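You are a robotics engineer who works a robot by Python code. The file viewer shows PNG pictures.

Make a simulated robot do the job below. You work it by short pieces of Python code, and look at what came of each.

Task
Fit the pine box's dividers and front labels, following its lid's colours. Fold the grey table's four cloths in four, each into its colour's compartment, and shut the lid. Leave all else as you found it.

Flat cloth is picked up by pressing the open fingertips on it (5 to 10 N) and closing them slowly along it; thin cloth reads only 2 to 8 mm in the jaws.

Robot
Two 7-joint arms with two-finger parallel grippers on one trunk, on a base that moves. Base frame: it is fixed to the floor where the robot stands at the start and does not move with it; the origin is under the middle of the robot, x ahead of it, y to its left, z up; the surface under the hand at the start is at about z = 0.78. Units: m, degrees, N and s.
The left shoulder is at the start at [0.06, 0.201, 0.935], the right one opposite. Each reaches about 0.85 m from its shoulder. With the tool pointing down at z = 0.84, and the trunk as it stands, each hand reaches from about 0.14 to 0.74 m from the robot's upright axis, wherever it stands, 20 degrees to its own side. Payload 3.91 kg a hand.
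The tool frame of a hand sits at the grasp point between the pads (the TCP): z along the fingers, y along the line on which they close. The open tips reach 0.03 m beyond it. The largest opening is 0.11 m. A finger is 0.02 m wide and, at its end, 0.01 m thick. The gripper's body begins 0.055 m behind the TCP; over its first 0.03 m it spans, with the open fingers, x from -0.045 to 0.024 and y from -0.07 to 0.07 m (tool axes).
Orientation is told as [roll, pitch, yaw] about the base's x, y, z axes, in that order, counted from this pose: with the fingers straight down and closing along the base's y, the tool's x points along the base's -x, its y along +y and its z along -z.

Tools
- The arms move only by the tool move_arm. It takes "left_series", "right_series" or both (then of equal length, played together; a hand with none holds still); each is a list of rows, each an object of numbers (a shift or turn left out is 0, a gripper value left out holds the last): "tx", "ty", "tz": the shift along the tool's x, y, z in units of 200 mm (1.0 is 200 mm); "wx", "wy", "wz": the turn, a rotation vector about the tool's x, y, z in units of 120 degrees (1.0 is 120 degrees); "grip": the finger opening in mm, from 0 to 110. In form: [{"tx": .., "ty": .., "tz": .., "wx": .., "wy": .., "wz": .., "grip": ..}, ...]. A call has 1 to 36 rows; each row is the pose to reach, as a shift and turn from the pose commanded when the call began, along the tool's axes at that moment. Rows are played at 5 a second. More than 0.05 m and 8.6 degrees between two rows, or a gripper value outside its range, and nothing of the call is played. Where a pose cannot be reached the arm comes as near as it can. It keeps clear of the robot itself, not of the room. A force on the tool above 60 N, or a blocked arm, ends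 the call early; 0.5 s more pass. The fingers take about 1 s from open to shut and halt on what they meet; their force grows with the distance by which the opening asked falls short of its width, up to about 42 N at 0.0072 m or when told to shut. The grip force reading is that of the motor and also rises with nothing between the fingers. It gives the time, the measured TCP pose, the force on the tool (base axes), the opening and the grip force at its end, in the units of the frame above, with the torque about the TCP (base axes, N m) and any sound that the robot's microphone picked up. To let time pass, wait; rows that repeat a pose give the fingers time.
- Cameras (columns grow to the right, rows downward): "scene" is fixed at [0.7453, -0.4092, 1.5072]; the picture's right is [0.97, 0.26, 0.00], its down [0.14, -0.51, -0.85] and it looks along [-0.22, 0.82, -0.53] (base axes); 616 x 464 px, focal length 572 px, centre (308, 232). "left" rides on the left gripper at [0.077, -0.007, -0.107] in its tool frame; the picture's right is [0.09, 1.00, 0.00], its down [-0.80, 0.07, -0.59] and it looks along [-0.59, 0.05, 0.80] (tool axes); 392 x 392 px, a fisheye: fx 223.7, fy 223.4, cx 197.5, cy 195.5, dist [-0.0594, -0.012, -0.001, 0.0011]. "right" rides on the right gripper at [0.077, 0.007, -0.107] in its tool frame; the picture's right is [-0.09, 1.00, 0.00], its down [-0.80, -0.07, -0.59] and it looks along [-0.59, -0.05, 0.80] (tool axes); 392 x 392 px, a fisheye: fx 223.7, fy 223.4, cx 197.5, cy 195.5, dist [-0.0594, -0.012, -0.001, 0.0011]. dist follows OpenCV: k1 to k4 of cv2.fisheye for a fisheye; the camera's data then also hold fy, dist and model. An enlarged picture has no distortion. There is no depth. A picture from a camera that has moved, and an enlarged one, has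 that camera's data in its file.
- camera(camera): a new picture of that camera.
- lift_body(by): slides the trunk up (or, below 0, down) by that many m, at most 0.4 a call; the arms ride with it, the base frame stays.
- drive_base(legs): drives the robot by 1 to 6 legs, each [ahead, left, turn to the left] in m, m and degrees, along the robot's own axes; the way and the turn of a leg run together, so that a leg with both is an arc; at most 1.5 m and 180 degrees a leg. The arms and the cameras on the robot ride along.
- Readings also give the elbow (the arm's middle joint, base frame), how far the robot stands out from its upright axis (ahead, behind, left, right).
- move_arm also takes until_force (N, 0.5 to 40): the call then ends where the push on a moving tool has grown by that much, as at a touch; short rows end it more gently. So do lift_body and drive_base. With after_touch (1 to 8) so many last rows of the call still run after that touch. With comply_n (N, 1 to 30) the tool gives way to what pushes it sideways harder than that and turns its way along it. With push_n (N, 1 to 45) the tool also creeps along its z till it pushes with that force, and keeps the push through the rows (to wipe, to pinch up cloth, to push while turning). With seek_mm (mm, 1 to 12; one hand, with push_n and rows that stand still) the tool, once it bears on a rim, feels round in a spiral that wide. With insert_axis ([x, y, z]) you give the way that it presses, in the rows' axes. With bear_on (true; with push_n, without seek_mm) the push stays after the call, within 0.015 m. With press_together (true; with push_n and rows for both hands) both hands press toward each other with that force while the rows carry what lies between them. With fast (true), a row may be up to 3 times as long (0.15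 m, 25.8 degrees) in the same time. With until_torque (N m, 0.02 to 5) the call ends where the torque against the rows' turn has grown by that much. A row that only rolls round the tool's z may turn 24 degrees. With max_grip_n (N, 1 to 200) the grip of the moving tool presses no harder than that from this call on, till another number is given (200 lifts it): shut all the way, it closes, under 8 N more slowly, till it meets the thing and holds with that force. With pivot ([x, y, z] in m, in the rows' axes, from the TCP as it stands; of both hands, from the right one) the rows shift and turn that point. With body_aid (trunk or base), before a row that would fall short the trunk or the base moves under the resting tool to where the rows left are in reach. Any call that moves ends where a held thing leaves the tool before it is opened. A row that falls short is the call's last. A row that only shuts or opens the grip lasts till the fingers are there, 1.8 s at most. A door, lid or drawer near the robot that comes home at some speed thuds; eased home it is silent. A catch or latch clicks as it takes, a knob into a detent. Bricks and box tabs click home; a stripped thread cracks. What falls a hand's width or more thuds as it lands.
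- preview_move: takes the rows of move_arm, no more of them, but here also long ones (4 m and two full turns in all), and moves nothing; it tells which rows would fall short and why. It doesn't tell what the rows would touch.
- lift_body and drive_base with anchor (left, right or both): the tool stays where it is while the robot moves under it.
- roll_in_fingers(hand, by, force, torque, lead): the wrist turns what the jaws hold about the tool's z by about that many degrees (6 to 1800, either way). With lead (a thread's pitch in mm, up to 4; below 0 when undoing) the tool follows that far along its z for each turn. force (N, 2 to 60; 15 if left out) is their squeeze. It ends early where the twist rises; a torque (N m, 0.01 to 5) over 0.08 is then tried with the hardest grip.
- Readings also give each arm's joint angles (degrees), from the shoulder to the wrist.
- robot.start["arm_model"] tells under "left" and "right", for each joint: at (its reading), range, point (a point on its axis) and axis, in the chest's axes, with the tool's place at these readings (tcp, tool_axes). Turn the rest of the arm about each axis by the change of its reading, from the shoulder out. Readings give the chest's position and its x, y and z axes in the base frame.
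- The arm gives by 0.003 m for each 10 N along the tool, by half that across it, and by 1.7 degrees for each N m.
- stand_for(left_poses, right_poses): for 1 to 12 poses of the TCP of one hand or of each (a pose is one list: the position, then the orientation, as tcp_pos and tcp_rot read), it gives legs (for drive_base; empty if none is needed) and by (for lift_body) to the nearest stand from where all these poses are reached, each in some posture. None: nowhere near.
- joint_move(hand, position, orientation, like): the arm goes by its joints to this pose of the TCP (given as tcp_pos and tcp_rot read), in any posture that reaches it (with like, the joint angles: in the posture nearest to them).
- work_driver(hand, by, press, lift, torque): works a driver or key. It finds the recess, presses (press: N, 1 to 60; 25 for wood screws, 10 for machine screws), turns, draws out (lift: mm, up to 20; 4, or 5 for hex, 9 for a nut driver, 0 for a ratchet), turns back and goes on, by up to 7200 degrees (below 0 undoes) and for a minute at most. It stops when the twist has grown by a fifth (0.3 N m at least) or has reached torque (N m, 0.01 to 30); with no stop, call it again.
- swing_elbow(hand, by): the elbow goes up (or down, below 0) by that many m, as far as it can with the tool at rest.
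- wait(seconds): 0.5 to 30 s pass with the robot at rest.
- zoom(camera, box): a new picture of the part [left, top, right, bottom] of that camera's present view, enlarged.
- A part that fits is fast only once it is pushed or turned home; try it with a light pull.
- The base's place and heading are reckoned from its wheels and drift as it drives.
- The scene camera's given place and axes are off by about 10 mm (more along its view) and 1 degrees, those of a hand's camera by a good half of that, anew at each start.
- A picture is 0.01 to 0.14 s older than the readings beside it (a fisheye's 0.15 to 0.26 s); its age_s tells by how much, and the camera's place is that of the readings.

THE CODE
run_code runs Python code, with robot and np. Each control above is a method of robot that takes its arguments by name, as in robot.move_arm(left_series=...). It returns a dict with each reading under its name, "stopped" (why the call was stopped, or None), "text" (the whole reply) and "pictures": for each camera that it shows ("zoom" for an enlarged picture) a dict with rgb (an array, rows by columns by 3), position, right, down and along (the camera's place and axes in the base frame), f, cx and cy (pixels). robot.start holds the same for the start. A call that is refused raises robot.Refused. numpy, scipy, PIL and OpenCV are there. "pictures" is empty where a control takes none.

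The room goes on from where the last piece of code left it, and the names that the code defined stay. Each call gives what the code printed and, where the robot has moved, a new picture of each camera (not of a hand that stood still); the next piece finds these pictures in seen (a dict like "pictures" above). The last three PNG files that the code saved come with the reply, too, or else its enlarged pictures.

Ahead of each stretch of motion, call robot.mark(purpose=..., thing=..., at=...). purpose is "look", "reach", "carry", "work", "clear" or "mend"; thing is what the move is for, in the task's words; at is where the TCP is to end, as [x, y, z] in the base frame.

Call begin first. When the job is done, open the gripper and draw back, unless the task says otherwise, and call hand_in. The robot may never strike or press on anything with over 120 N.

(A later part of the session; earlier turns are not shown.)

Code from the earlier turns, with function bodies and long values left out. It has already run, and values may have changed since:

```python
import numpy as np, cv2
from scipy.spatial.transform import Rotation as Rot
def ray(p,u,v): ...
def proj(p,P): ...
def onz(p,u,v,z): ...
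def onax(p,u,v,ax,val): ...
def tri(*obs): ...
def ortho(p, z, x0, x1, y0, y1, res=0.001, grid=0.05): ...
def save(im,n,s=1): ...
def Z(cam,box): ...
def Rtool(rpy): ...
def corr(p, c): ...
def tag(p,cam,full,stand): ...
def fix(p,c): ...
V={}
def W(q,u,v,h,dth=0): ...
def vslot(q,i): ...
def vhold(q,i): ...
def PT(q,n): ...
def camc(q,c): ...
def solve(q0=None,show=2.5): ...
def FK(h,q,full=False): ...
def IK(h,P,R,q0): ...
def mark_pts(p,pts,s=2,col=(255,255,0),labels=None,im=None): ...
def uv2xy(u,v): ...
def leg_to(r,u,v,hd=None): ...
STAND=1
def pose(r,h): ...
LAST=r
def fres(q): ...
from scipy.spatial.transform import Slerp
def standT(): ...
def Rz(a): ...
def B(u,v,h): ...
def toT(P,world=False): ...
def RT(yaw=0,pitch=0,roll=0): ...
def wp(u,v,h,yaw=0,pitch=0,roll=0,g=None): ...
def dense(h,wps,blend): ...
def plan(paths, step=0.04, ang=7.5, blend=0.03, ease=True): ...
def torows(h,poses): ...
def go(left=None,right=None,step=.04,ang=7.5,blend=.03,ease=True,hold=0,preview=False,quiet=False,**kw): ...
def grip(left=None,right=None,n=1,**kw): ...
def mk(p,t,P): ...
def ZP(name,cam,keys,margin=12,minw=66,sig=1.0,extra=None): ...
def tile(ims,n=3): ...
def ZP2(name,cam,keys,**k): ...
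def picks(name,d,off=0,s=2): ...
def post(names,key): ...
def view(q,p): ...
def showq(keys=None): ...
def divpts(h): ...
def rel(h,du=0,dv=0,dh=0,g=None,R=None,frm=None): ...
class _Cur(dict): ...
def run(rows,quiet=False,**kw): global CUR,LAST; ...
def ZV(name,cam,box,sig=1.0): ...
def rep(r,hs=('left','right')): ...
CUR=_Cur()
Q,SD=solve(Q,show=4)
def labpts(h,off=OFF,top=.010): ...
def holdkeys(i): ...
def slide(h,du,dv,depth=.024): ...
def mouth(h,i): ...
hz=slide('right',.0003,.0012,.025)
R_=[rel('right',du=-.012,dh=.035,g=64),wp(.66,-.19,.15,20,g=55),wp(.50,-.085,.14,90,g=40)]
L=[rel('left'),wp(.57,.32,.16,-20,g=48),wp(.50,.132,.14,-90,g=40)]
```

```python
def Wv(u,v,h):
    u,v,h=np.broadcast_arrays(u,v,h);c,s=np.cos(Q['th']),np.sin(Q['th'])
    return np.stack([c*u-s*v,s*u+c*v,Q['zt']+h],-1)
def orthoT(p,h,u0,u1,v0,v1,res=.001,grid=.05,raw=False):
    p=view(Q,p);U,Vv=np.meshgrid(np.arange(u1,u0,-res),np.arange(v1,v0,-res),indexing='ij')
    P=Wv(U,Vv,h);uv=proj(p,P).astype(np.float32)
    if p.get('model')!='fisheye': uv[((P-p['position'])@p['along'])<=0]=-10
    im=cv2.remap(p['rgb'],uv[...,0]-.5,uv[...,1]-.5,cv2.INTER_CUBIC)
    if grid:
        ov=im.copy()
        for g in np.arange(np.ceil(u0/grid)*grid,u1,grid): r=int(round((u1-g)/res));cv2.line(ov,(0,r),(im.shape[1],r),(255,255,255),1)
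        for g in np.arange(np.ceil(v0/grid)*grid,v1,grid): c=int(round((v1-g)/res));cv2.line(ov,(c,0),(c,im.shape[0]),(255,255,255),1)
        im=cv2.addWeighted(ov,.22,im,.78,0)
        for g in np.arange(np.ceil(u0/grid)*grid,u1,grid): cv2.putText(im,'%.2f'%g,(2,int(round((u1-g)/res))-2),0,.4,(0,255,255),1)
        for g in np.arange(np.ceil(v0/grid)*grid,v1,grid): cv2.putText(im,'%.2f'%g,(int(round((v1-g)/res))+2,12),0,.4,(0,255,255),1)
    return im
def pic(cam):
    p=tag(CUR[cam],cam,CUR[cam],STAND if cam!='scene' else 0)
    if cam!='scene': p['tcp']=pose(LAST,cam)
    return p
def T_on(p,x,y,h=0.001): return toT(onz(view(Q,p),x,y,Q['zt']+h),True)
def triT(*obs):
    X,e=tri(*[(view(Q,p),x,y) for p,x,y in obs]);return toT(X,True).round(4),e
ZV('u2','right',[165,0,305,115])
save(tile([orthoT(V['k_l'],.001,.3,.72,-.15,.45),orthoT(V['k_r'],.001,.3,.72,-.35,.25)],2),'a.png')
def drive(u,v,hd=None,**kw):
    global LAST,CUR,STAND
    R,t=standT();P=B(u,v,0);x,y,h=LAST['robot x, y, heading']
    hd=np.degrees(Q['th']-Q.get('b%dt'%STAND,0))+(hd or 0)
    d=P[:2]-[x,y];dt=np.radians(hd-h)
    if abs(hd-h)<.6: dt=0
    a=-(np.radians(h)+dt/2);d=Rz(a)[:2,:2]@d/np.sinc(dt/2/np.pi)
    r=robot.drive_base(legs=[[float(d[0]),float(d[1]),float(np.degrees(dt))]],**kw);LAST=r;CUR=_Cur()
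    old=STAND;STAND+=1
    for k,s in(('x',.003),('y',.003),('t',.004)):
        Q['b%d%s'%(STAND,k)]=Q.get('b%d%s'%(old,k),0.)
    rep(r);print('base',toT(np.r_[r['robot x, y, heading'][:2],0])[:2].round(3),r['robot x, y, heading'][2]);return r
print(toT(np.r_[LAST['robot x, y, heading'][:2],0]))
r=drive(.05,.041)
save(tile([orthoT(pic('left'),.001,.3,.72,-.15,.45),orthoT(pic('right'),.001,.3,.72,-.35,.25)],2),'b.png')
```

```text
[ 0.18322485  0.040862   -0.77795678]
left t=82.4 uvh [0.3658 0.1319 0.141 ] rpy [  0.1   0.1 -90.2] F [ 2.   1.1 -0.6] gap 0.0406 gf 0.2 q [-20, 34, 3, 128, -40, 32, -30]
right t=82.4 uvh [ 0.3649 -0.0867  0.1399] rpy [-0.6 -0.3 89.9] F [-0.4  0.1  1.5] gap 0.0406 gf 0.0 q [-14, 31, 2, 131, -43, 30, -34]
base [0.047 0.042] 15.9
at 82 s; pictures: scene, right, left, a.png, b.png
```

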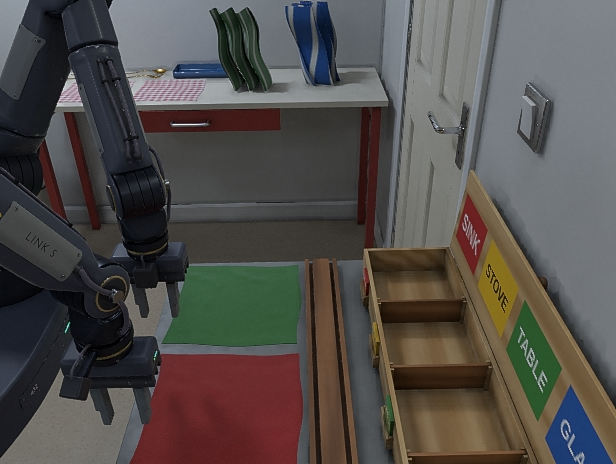

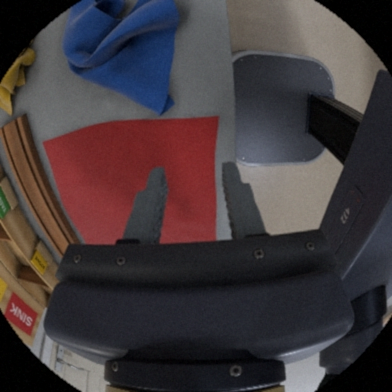

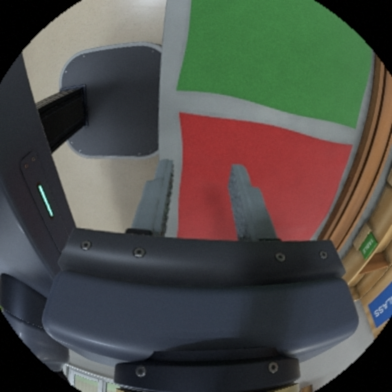

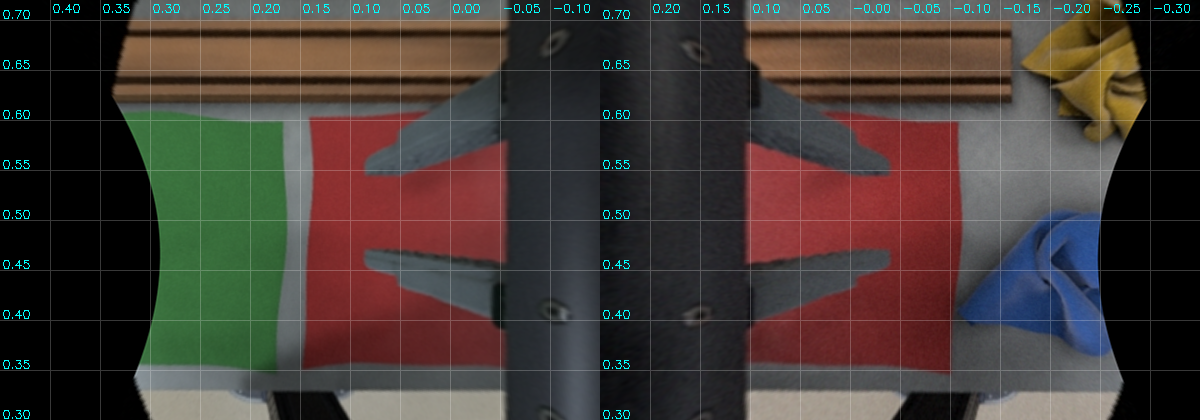

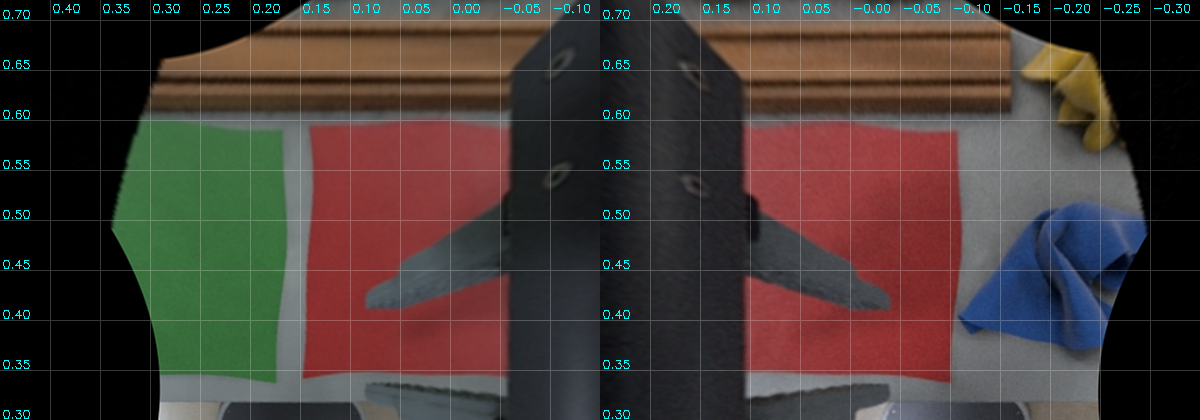

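```python
def setoff(du,dv,dt=0,about=(.5,.04)):
    # the world (table) coordinates are the presently computed ones + (du,dv), turned by dt about 'about'
    R,t=standT();Rn=Rz(dt);c=Wv(about[0],about[1],0)*[1,1,0]
    tn=Rn@(t-c)+c+Rz(Q['th'])@[du,dv,0]
    Q['b%dx'%STAND],Q['b%dy'%STAND]=tn[:2];Q['b%dt'%STAND]+=dt
setoff(.0092,0)
def pinch(d,g0,n=7,force=7,pre=4,**kw):
    # d: {hand:(du,dv)} shift of the TCP while the jaws shut
    rows={}
    for h,(du,dv) in d.items():
        ps=[rel(h,g=g0)]*pre+[rel(h,du*k/n,dv*k/n,g=g0*(1-k/n)) for k in range(1,n+1)]+[rel(h,du,dv,g=0)]*2
        rows[h]=torows(h,ps)
    return run(rows,push_n=force,max_grip_n=30,**kw)
L=[wp(.3525+.024,.147-.018,.035,-90,g=32)];R_=[wp(.349+.024,-.100+.018,.035,90,g=32)]
go(L,R_,preview=True)
mk('reach','red cloth',L[-1][0]);r=go(L,R_,step=.035)
ZV('p1','left',[140,110,260,230]);ZV('p2','right',[135,110,255,230])
mk('work','red cloth',B(.39,.13,.03));r=pinch({'left':(.014,0),'right':(.014,0)},32)
ZV('p3','left',[140,110,260,230]);ZV('p4','right',[135,110,255,230])
save(tile([V[k]['rgb'] for k in('p1','p2','p3','p4')],4),'a.png')
```

```text
5 rows: every row is in reach
left t=84.7 uvh [0.3795 0.1293 0.0339] rpy [ -0.1   0.2 -90.1] F [ 2.6  1.1 -0.4] gap 0.0315 gf 0.1 q [-28, 56, -13, 126, -53, 10, -16]
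right t=84.7 uvh [ 0.376  -0.0824  0.0342] rpy [ 0.1  0.2 89.9] F [0.2 0.  1. ] gap 0.0315 gf 0.0 q [-26, 55, -17, 129, -59, 7, -16]
left t=88.2 uvh [0.3932 0.1287 0.0334] rpy [  0.1  -0.3 -90. ] F [2.2 0.1 6.5] gap 0.0024 gf 26.0 q [-25, 56, -11, 123, -53, 12, -18]
right t=88.2 uvh [ 0.3897 -0.0819  0.0336] rpy [ 0.3 -0.3 90.2] F [-1.5  1.6  9.9] gap 0.0018 gf 25.0 q [-21, 54, -12, 126, -58, 11, -20]
at 88 s; pictures: scene, right, left, a.png
```

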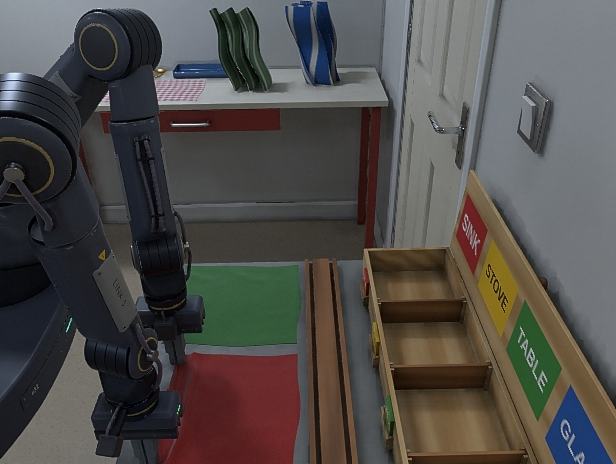

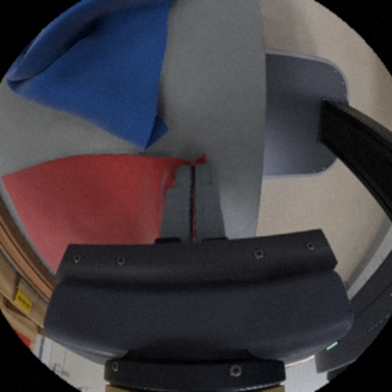

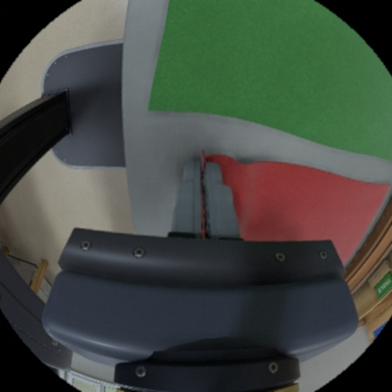

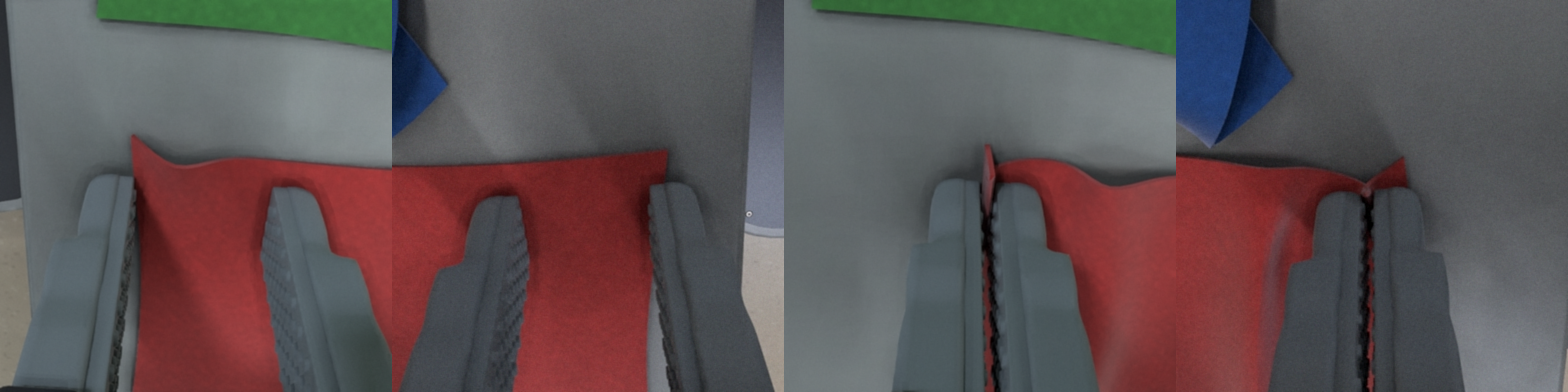

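```python
def fresh():
    global CUR,LAST
    CUR=_Cur();r=robot.camera(camera='scene');CUR['scene']=r['pictures']['scene']
    return r
r=fresh();print(r.keys(),r['text'])
Q['b2x']=Q['b2y']=0.
ZV('p3','left',[150,130,260,240]);ZV('p4','right',[140,130,250,240]);ZV('p5','scene',[110,310,315,464])
save(tile([orthoT(pic('left'),.002,.3,.72,-.15,.45),orthoT(pic('right'),.002,.3,.72,-.35,.25)],2),'b.png')
save(tile([V[k]['rgb'] for k in('p3','p4','p5')],3),'a.png')
```

```text
dict_keys(['stopped', 'text', 'taken', 'pictures']) taken
at 88 s; pictures: b.png, a.png
```

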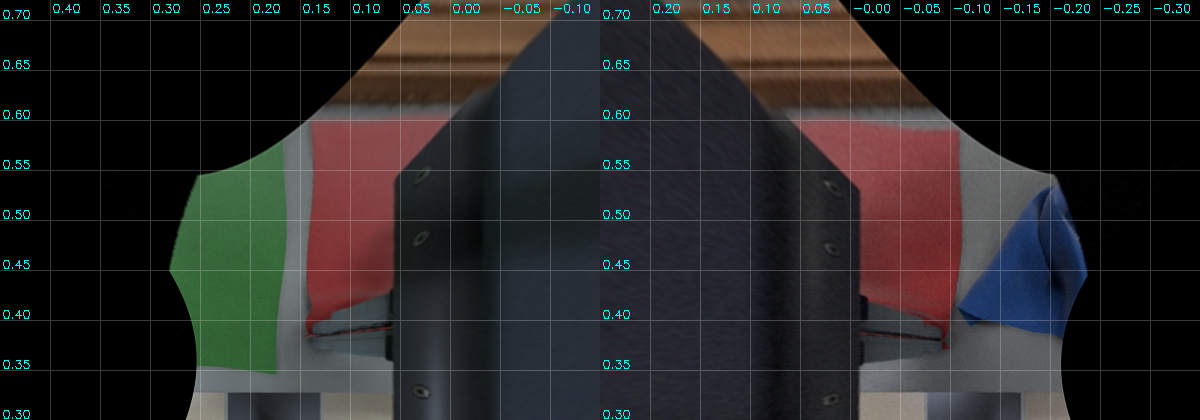

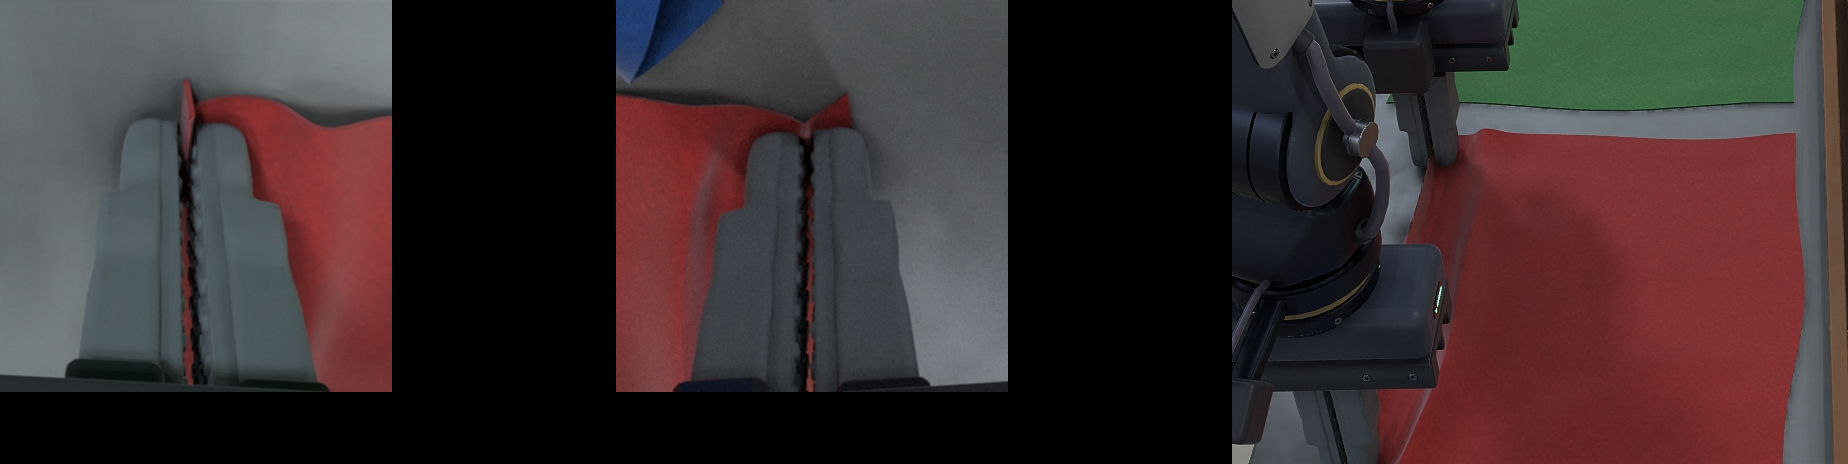

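```python
setoff(.002,0)
def arc(h,u1,v1,h1=.046,top=.108,yaw=None,pitch1=None,n=8):
    P,R=pose(LAST,h);a=toT(P);out=[]
    for k in range(1,n+1):
        t=np.pi*k/n;s=(1-np.cos(t))/2
        s=.8*s+.2*k/n
        hh=a[2]+(h1-a[2])*s+(top-(a[2]+h1)/2)*np.sin(t)
        Rk=R if pitch1 is None else Slerp([0,1],Rot.from_matrix([R,pitch1]))(k/n).as_matrix()
        out.append((B(a[0]+(u1-a[0])*s,a[1]+(v1-a[1])*s,hh),Rk,None))
    return out
L=arc('left',.562,.1287-.0065);R_=arc('right',.553,-.0819-.0065)
mk('work','red cloth',L[-1][0]);r=go(L,R_,step=.025,blend=0)
```

```text
left t=91.0 uvh [0.5622 0.1227 0.0431] rpy [ -0.1  -0.3 -89.9] F [ 3.1  0.4 -0.8] gap 0.0024 gf 25.6 q [-6, 62, 6, 87, -40, 41, -47]
right t=91.0 uvh [ 0.5536 -0.0887  0.0444] rpy [ 0.3 -0.2 90.2] F [0.2 1.1 1.4] gap 0.0018 gf 25.0 q [-1, 59, 7, 91, -42, 40, -51]
at 91 s; pictures: scene, right, left
```

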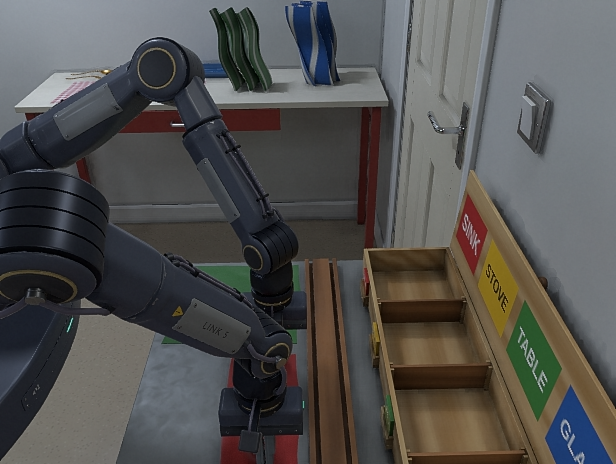

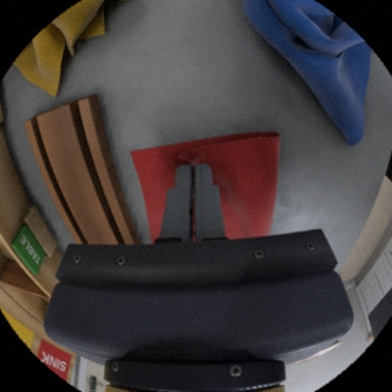

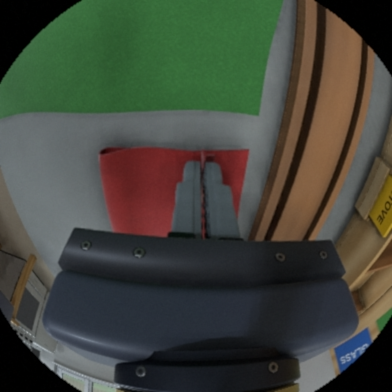

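```python
fresh()
def hz(name,h,box):
    return cv2.resize(ZV(name,h,box)['rgb'],None,fx=1.5,fy=1.5,interpolation=cv2.INTER_CUBIC)
a=hz('p3','left',[90,90,270,240]);b=hz('p4','right',[115,90,295,240])
save(tile([a,b],2),'a.png')
save(tile([orthoT(pic('left'),.003,.42,.66,0,.25,.0005),orthoT(pic('right'),.003,.42,.66,-.2,.05,.0005)],2),'b.png')
```

```text
at 91 s; pictures: a.png, b.png
```

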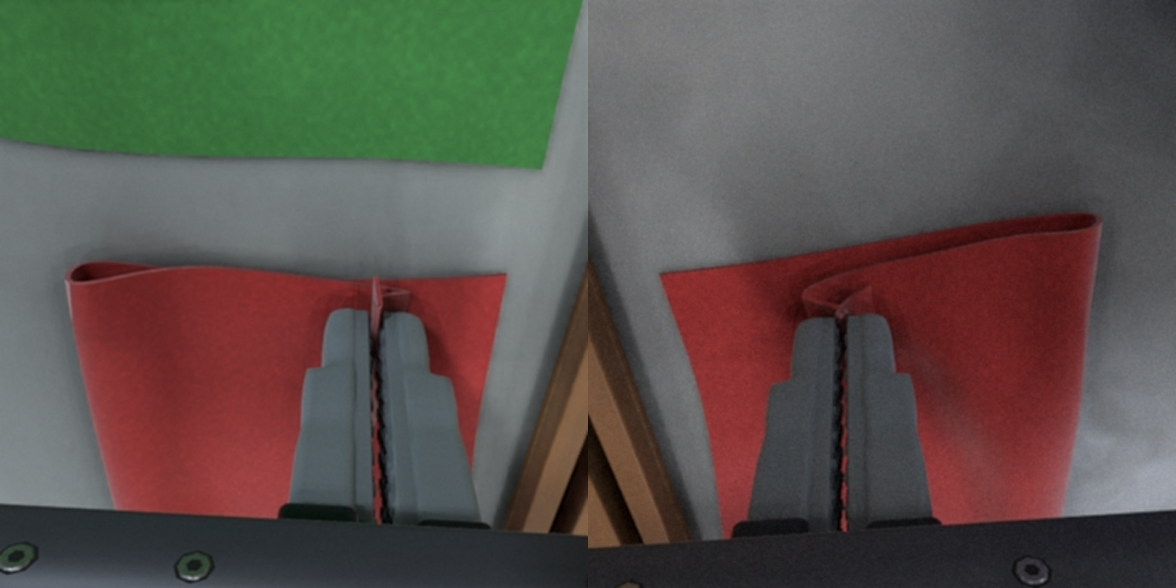

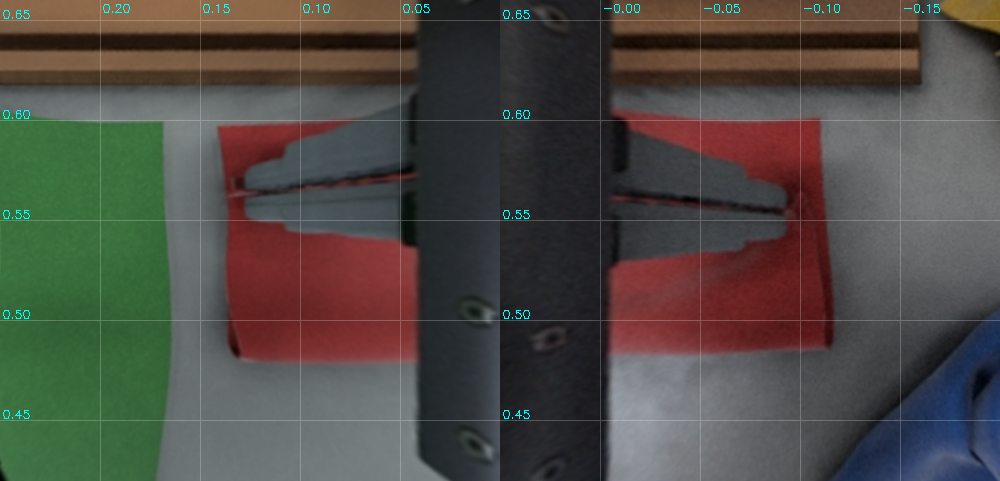

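```python
def letgo(d,g=24):
    rows={}
    for h,(du,dv) in d.items():
        rows[h]=torows(h,[rel(h,du*.5,dv*.5,.001),rel(h,du*.8,dv*.8,.002),rel(h,du,dv,.003,g=g*.5),rel(h,du,dv,.003,g=g),rel(h,du*1.3,dv*1.3,.008,g=g),rel(h,du*1.6,dv*1.6,.02,g=g),rel(h,du*1.6,dv*1.6,.045,g=g),rel(h,du*1.3,dv*1.3,.07,g=g)])
    return run(rows)
mk('clear','red cloth',B(.58,.12,.11));r=letgo({'left':(.014,0),'right':(.016,0)})
```

```text
left t=93.5 uvh [0.581  0.1226 0.1126] rpy [ -0.2   0.  -90. ] F [ 2.8  1.4 -0.7] gap 0.0245 gf 0.0 q [-7, 56, 10, 84, -36, 52, -52]
right t=93.5 uvh [ 0.5736 -0.0892  0.1144] rpy [-0.1 -0.2 90.2] F [0.5 0.3 0.9] gap 0.0238 gf 0.1 q [-1, 52, 11, 88, -38, 50, -55]
at 93 s; pictures: scene, right, left
```

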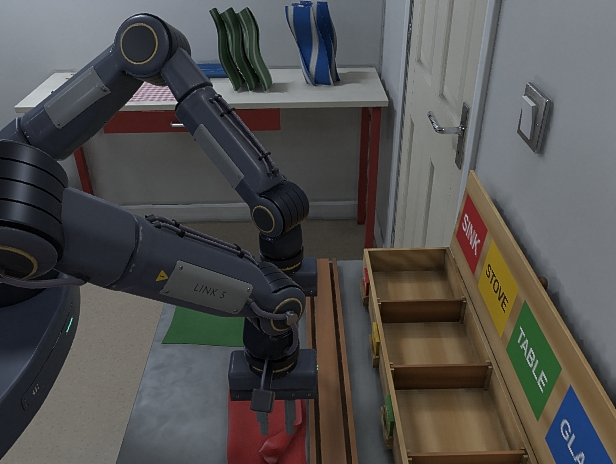

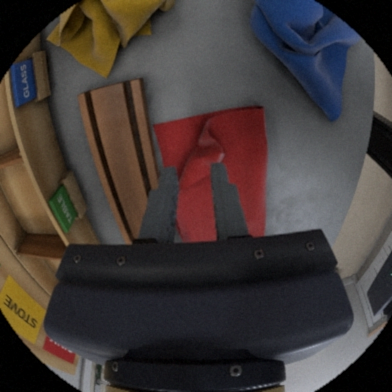

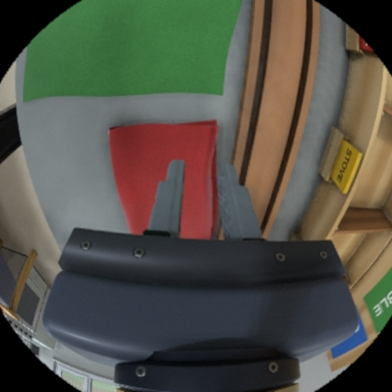

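```python
fresh()
a=hz('p3','left',[90,70,270,240]);b=hz('p4','right',[115,70,295,240])
save(tile([a,b],2),'a.png')
save(tile([orthoT(pic('left'),.005,.42,.66,-.05,.25,.0005),orthoT(pic('right'),.005,.42,.66,-.2,.1,.0005)],2),'b.png')
```

```text
at 93 s; pictures: a.png, b.png
```

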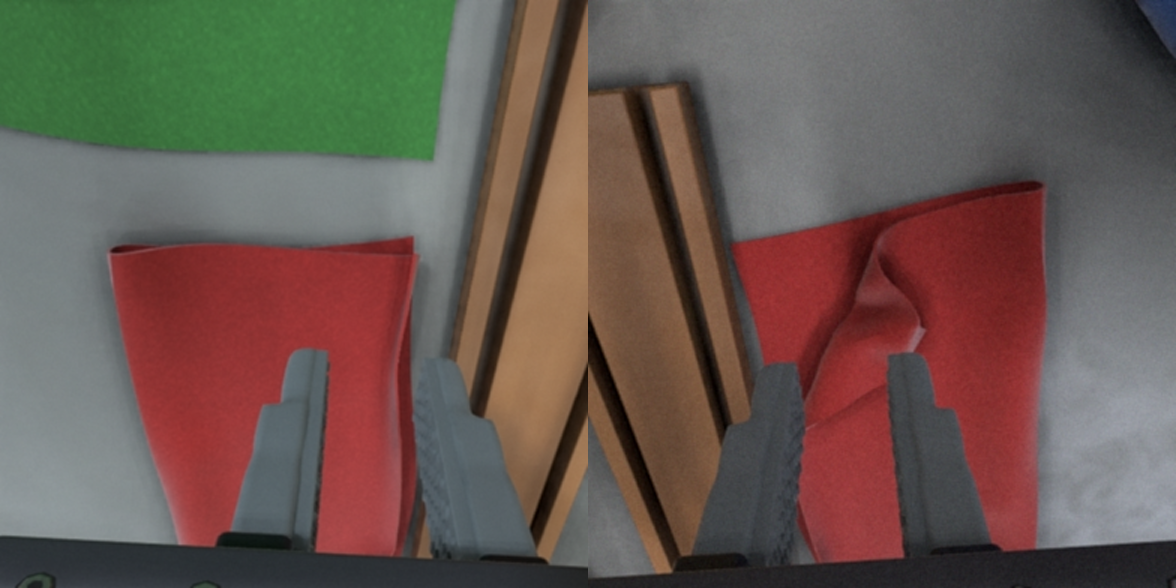

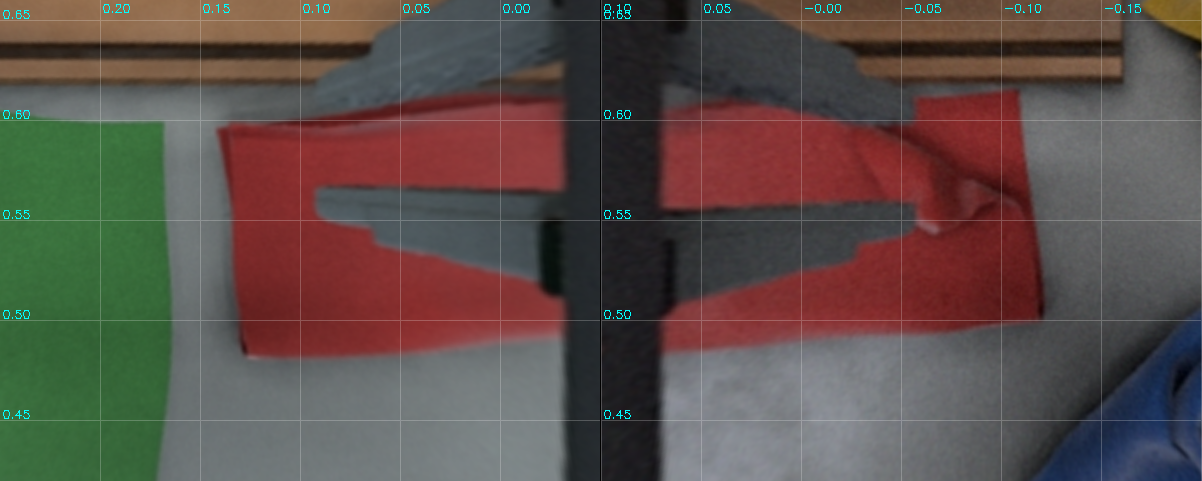

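```python
a=hz('p3','right',[165,105,240,180]);b=ZV('p5','scene',[220,387,322,464])['rgb']
save(tile([a,b],2),'a.png')
```

```text
at 93 s; pictures: a.png
```

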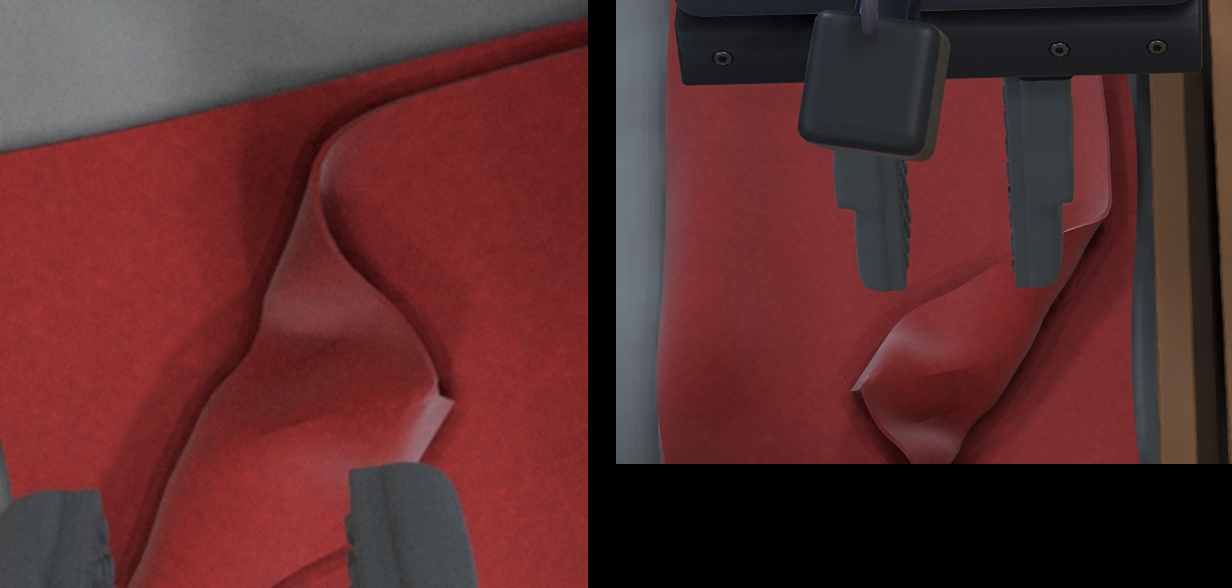

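```python
print(triT((V['p3'],454/1.5,401/1.5),(V['p5'],236,391)))
print(triT((V['p3'],440/1.5,392/1.5),(V['p5'],246,391)))
print(T_on(V['p3'],320/1.5,160/1.5,.008),T_on(V['p5'],493,212,.01),T_on(V['p5'],446,232,.012))
def heat(p,P): return proj(view(Q,p),Wv(*P))
```

```text
(array([ 0.5423, -0.0676,  0.0063]), [0.0002, 0.0002])
(array([ 0.5451, -0.0722,  0.0124]), [0.0, 0.0])
[ 0.56054712 -0.10584072  0.008     ] [ 0.60641049 -0.01781857  0.01      ] [ 0.59424752 -0.02546143  0.012     ]
at 93 s; pictures: none, as the robot has not moved
```

```python
R_=[wp(.53,-.06,.065,62,g=0),wp(.524,-.056,.0375,59,g=0)]
mk('mend','red cloth',B(.6,-.125,.06));go(right=R_,step=.03,blend=.01,max_grip_n=10)
R_=[wp(.585,-.092,.0375,59),wp(.599,-.114,.0385,59),wp(.599,-.128,.06,59),wp(.59,-.115,.11,70)]
go(right=R_,step=.014,blend=.004)
```

```text
right t=95.2 uvh [ 0.5243 -0.0556  0.0368] rpy [ 0.2  0.5 58.8] F [0.2 0.  0.7] gap 0.0 gf 0.0 q [-11, 60, -2, 96, -35, 34, -17]
right t=98.5 uvh [ 0.59   -0.1155  0.1108] rpy [-0.3  0.  70.1] F [0.4 0.3 0.5] gap 0.0 gf 0.1 q [-1, 52, 6, 85, -34, 49, -41]
at 98 s; pictures: scene, right
```

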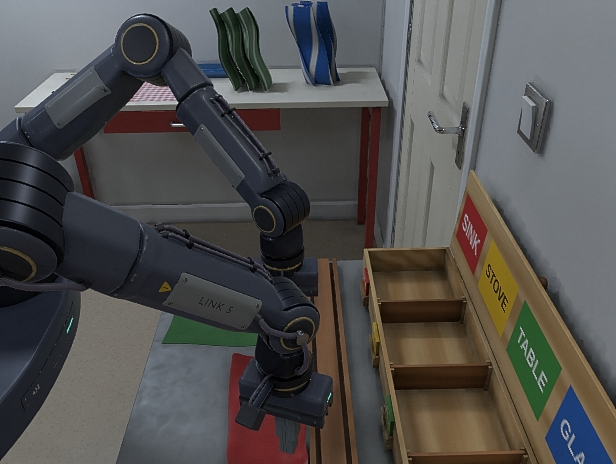

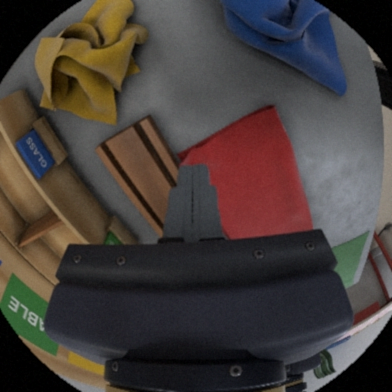

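```python
fresh()
a=hz('p3','right',[120,70,300,240]);b=ZV('p5','scene',[180,350,332,464])['rgb']
save(tile([a,b,orthoT(pic('right'),.005,.42,.66,-.2,.1,.0005)],3),'a.png')
```

```text
at 98 s; pictures: a.png
```

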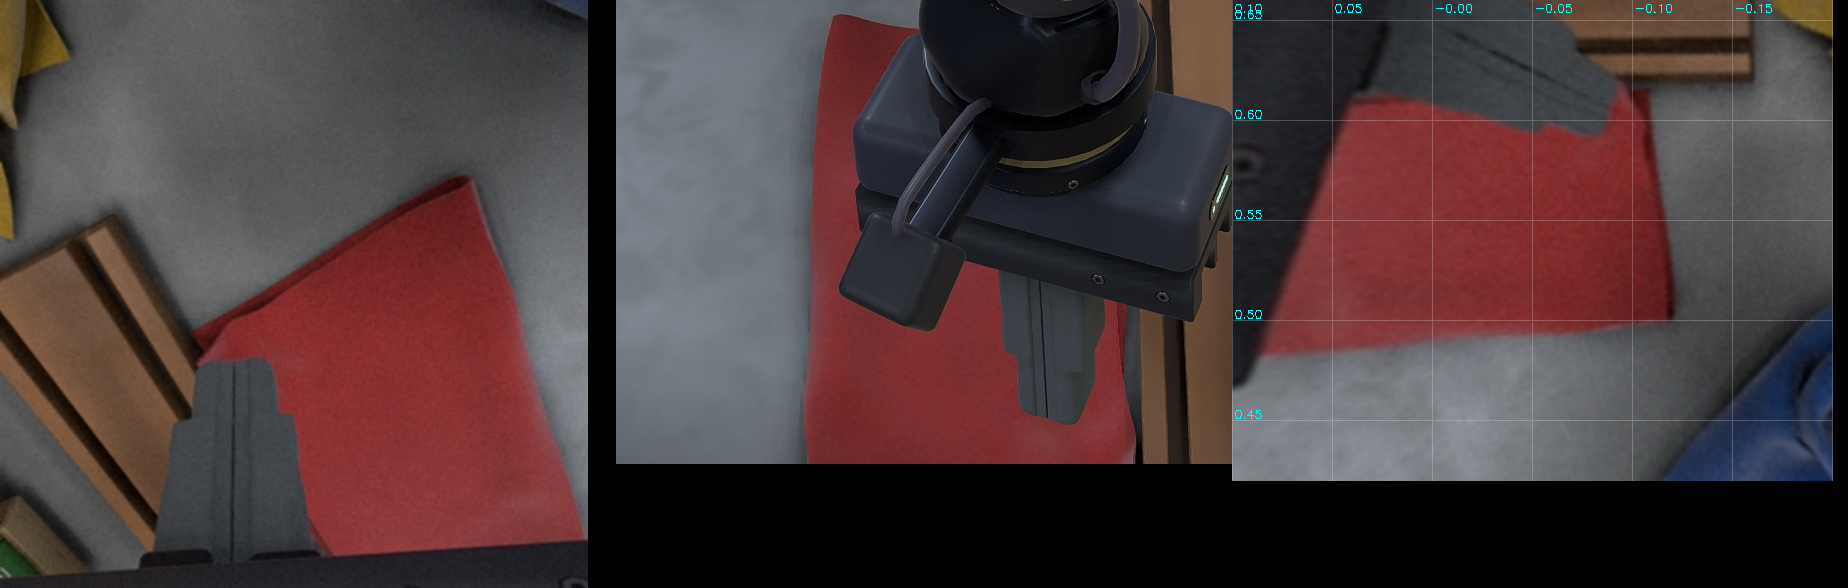

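```python
L=[wp(.47,.33,.12,-90,g=28),wp(.3645,.403,.075,-90,g=28)];R_=[wp(.47,.07,.12,85,g=20),wp(.362,.191,.075,90,g=28)]
go(L,R_,preview=True)
mk('reach','green cloth',B(.363,.403,.033));r=go(L,R_,blend=.04,max_grip_n=30)
```

```text
12 rows: every row is in reach
left t=102.1 uvh [0.3638 0.4033 0.0744] rpy [  0.3  -0.1 -90. ] F [ 2.8  1.5 -1. ] gap 0.0283 gf 0.0 q [32, 29, -2, 125, -48, 21, -78]
right t=102.1 uvh [0.3614 0.1922 0.0762] rpy [ 0.1  0.1 90.1] F [0.2 0.6 0.8] gap 0.028 gf 0.1 q [-43, 67, 11, 96, -38, 40, -7]
at 102 s; pictures: scene, right, left
```

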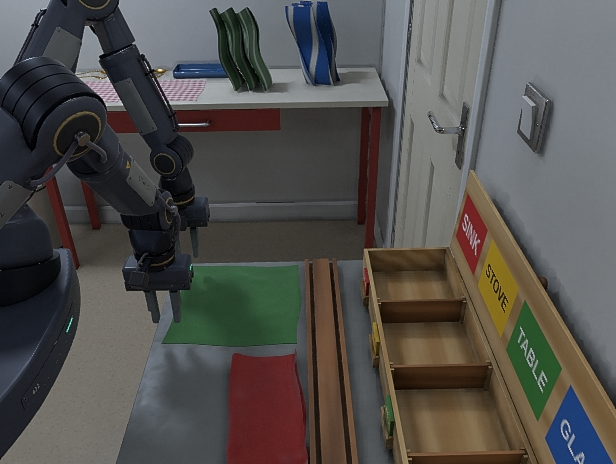

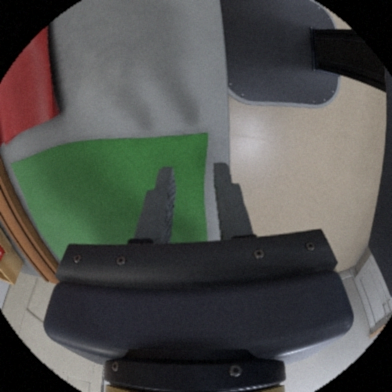

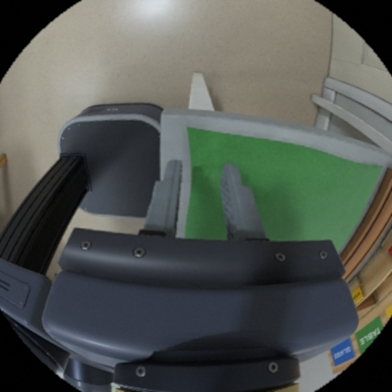

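```python
fresh()
def near(name,h,P,w=.05,res=.0002,hh=.002):
    c=proj(view(Q,pic(h)),Wv(P[0],P[1],hh));d=np.linalg.norm(Wv(P[0],P[1],hh)-pic(h)['position']);s=max(33,w/d*224*1.3)
    c=np.clip(c,s,392-s);p=ZV(name,h,[c[0]-s,c[1]-s,c[0]+s,c[1]+s])
    return orthoT(p,hh,P[0]-w,P[0]+w,P[1]-w,P[1]+w,res,.01)
a=near('p1','left',(.365,.41));b=near('p2','right',(.365,.185))
save(tile([a,b],2),'a.png')
save(tile([orthoT(pic('scene'),.003,.3,.66,-.15,.47)],1),'b.png')
```

```text
at 102 s; pictures: a.png, b.png
```

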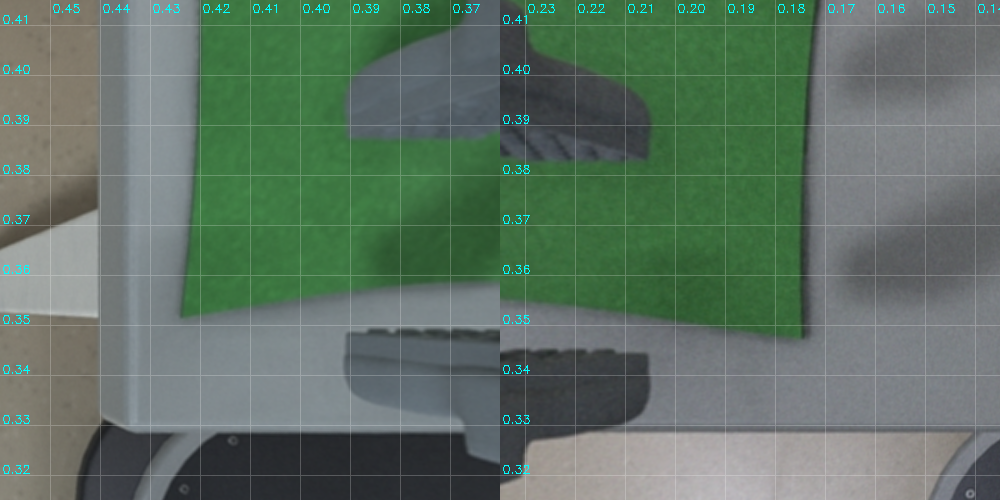

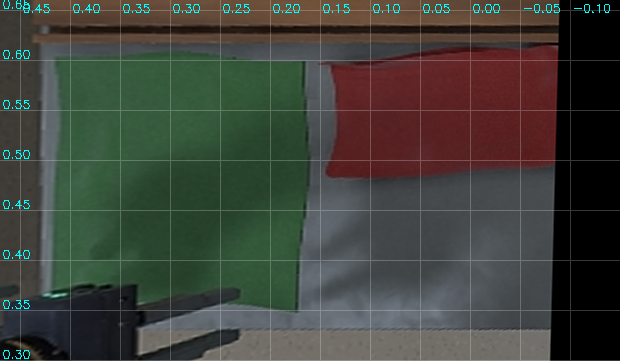

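```python
L=[wp(.3645,.411,.0355,-90,g=28)];R_=[wp(.3605,.1875,.0355,90,g=28)]
r=go(L,R_,step=.025)
mk('work','green cloth',B(.378,.41,.033));r=pinch({'left':(.013,0),'right':(.013,0)},28,pre=3)
a=hz('p3','left',[150,130,260,240]);b=hz('p4','right',[140,130,250,240])
save(tile([a,b],2),'a.png')
```

```text
left t=103.5 uvh [0.3646 0.4106 0.0357] rpy [ -0.2  -0.  -89.9] F [ 2.8  1.6 -0.7] gap 0.0283 gf 0.1 q [30, 37, -7, 122, -53, 15, -75]
right t=103.5 uvh [0.3601 0.1868 0.0351] rpy [ 0.2 -0.3 90.1] F [0.3 0.1 0.8] gap 0.028 gf 0.1 q [-43, 72, 8, 96, -40, 34, -6]
left t=106.3 uvh [0.3763 0.4105 0.0335] rpy [ -0.3  -0.2 -90. ] F [1.1 0.8 6.3] gap 0.0021 gf 25.6 q [31, 38, -5, 120, -52, 17, -76]
right t=106.3 uvh [0.3729 0.1878 0.0337] rpy [-0.  -0.3 90.1] F [-1.1  1.6  6.8] gap 0.0024 gf 25.8 q [-42, 72, 8, 94, -40, 35, -7]
at 106 s; pictures: scene, right, left, a.png
```

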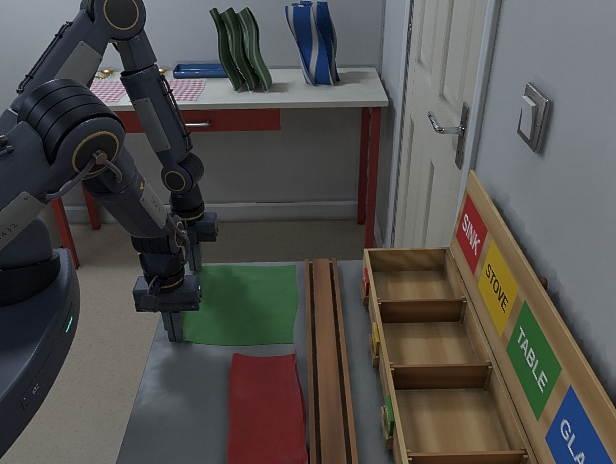

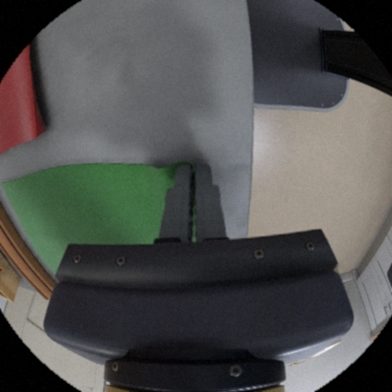

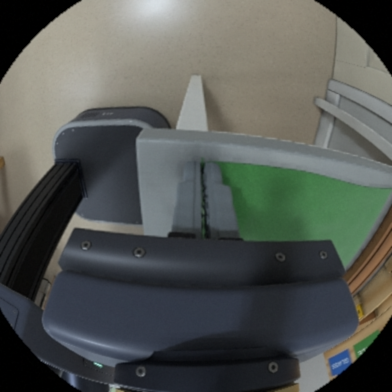

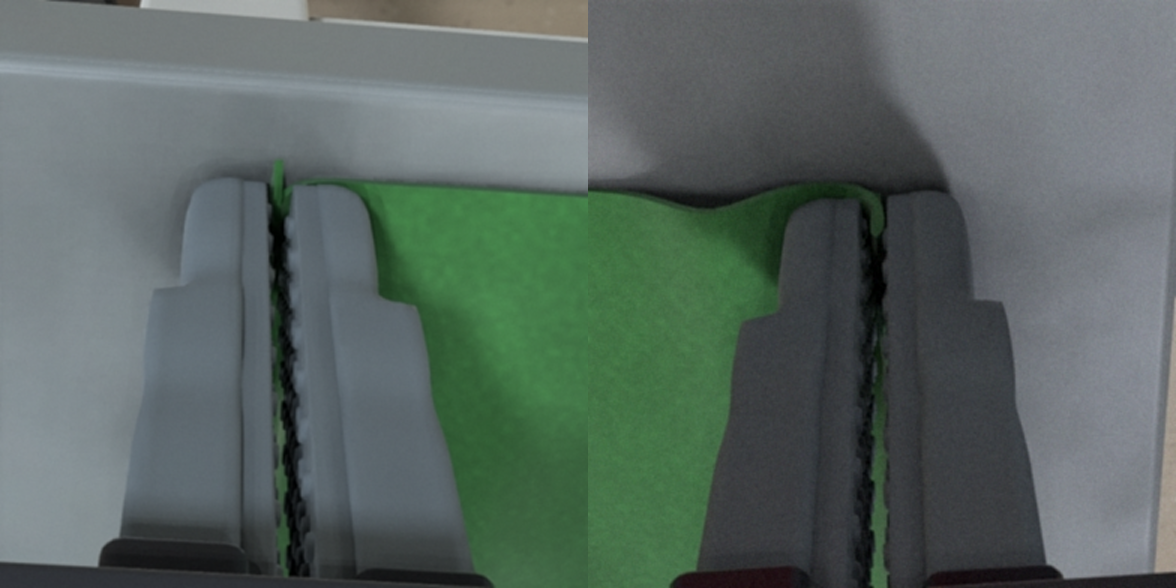

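```python
fresh()
def cmask(im,col):
    hsv=cv2.cvtColor(im,cv2.COLOR_RGB2HSV);H_,S_,V_=[hsv[...,i].astype(int) for i in range(3)]
    m={'green':(H_>45)&(H_<85)&(S_>70),'red':((H_<7)|(H_>168))&(S_>100),'blue':(H_>100)&(H_<125)&(S_>120),'yellow':(H_>19)&(H_<32)&(S_>130)}[col]&(V_>20)
    return cv2.morphologyEx(m.astype(np.uint8),cv2.MORPH_OPEN,np.ones((3,3),np.uint8))
def outline(p,col,h=.003,box=(.3,.66,-.35,.47),res=.001):
    im=orthoT(p,h,*box,res,0);m=cmask(im,col)
    cs,_=cv2.findContours(m,cv2.RETR_EXTERNAL,cv2.CHAIN_APPROX_NONE);c=max(cs,key=cv2.contourArea)[:,0,:]
    uv=np.stack([box[1]-c[:,1]*res,box[3]-c[:,0]*res],1)
    return uv
def corners(uv):
    return {n:uv[np.argmax(uv@d)].round(4).tolist() for n,d in dict(FL=(1,1),FR=(1,-1),NL=(-1,1),NR=(-1,-1)).items()}
p=ZV('s','scene',[150,240,330,375]);c=corners(outline(p,'green',.002));print(c)
L=arc('left',c['FL'][0]-.026,c['FL'][1]-.012,h1=.045,top=.105);R_=arc('right',c['FR'][0]-.026,c['FR'][1]+.013,h1=.045,top=.105)
mk('work','green cloth',L[-1][0]);r=go(L,R_,step=.025,blend=0)
```

```text
{'FL': [0.597, 0.418], 'FR': [0.592, 0.168], 'NL': [0.39, 0.419], 'NR': [0.373, 0.177]}
left t=109.1 uvh [0.5731 0.4058 0.0428] rpy [ -0.2  -0.4 -90.1] F [ 2.7 -1.3 -0.3] gap 0.0021 gf 24.7 q [27, 54, 9, 81, -37, 45, -85]
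right t=109.1 uvh [0.5675 0.1803 0.0424] rpy [ 0.1 -0.2 90.1] F [0.1 3.  1.2] gap 0.0024 gf 25.2 q [-27, 83, 12, 56, -36, 57, -37]
at 109 s; pictures: scene, right, left, 233_zoom.png
```

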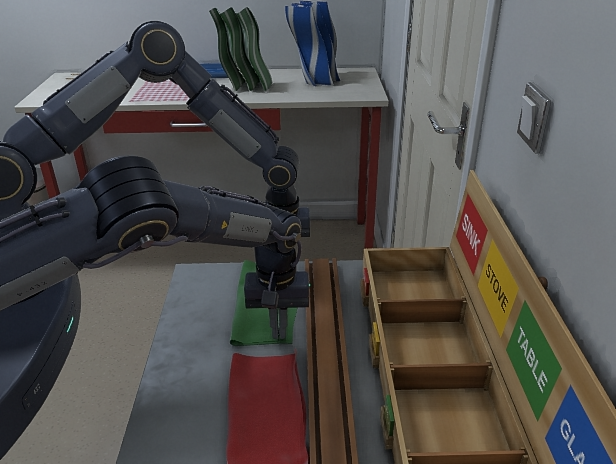

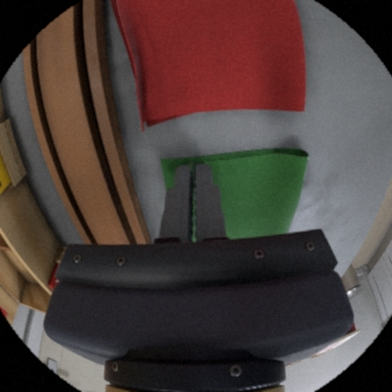

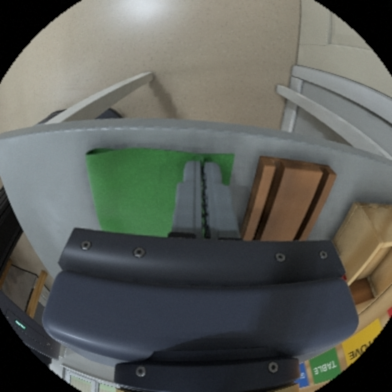

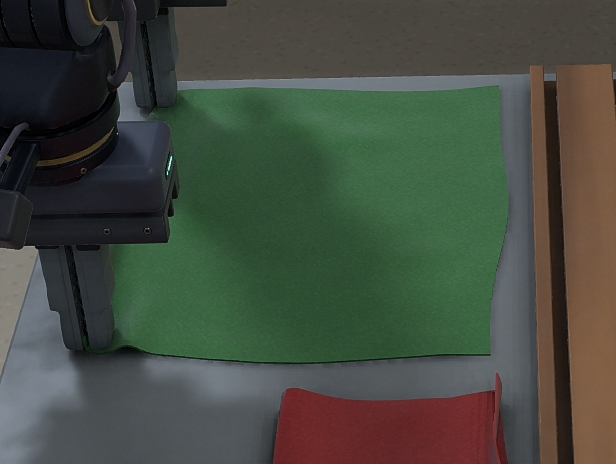

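```python
fresh()
a=hz('p3','left',[90,90,270,240]);b=hz('p4','right',[115,90,295,240])
save(tile([a,b],2),'a.png')
save(tile([orthoT(pic('left'),.003,.42,.66,.25,.5,.0005),orthoT(pic('right'),.003,.42,.66,.08,.33,.0005)],2),'b.png')
```

```text
at 109 s; pictures: a.png, b.png
```

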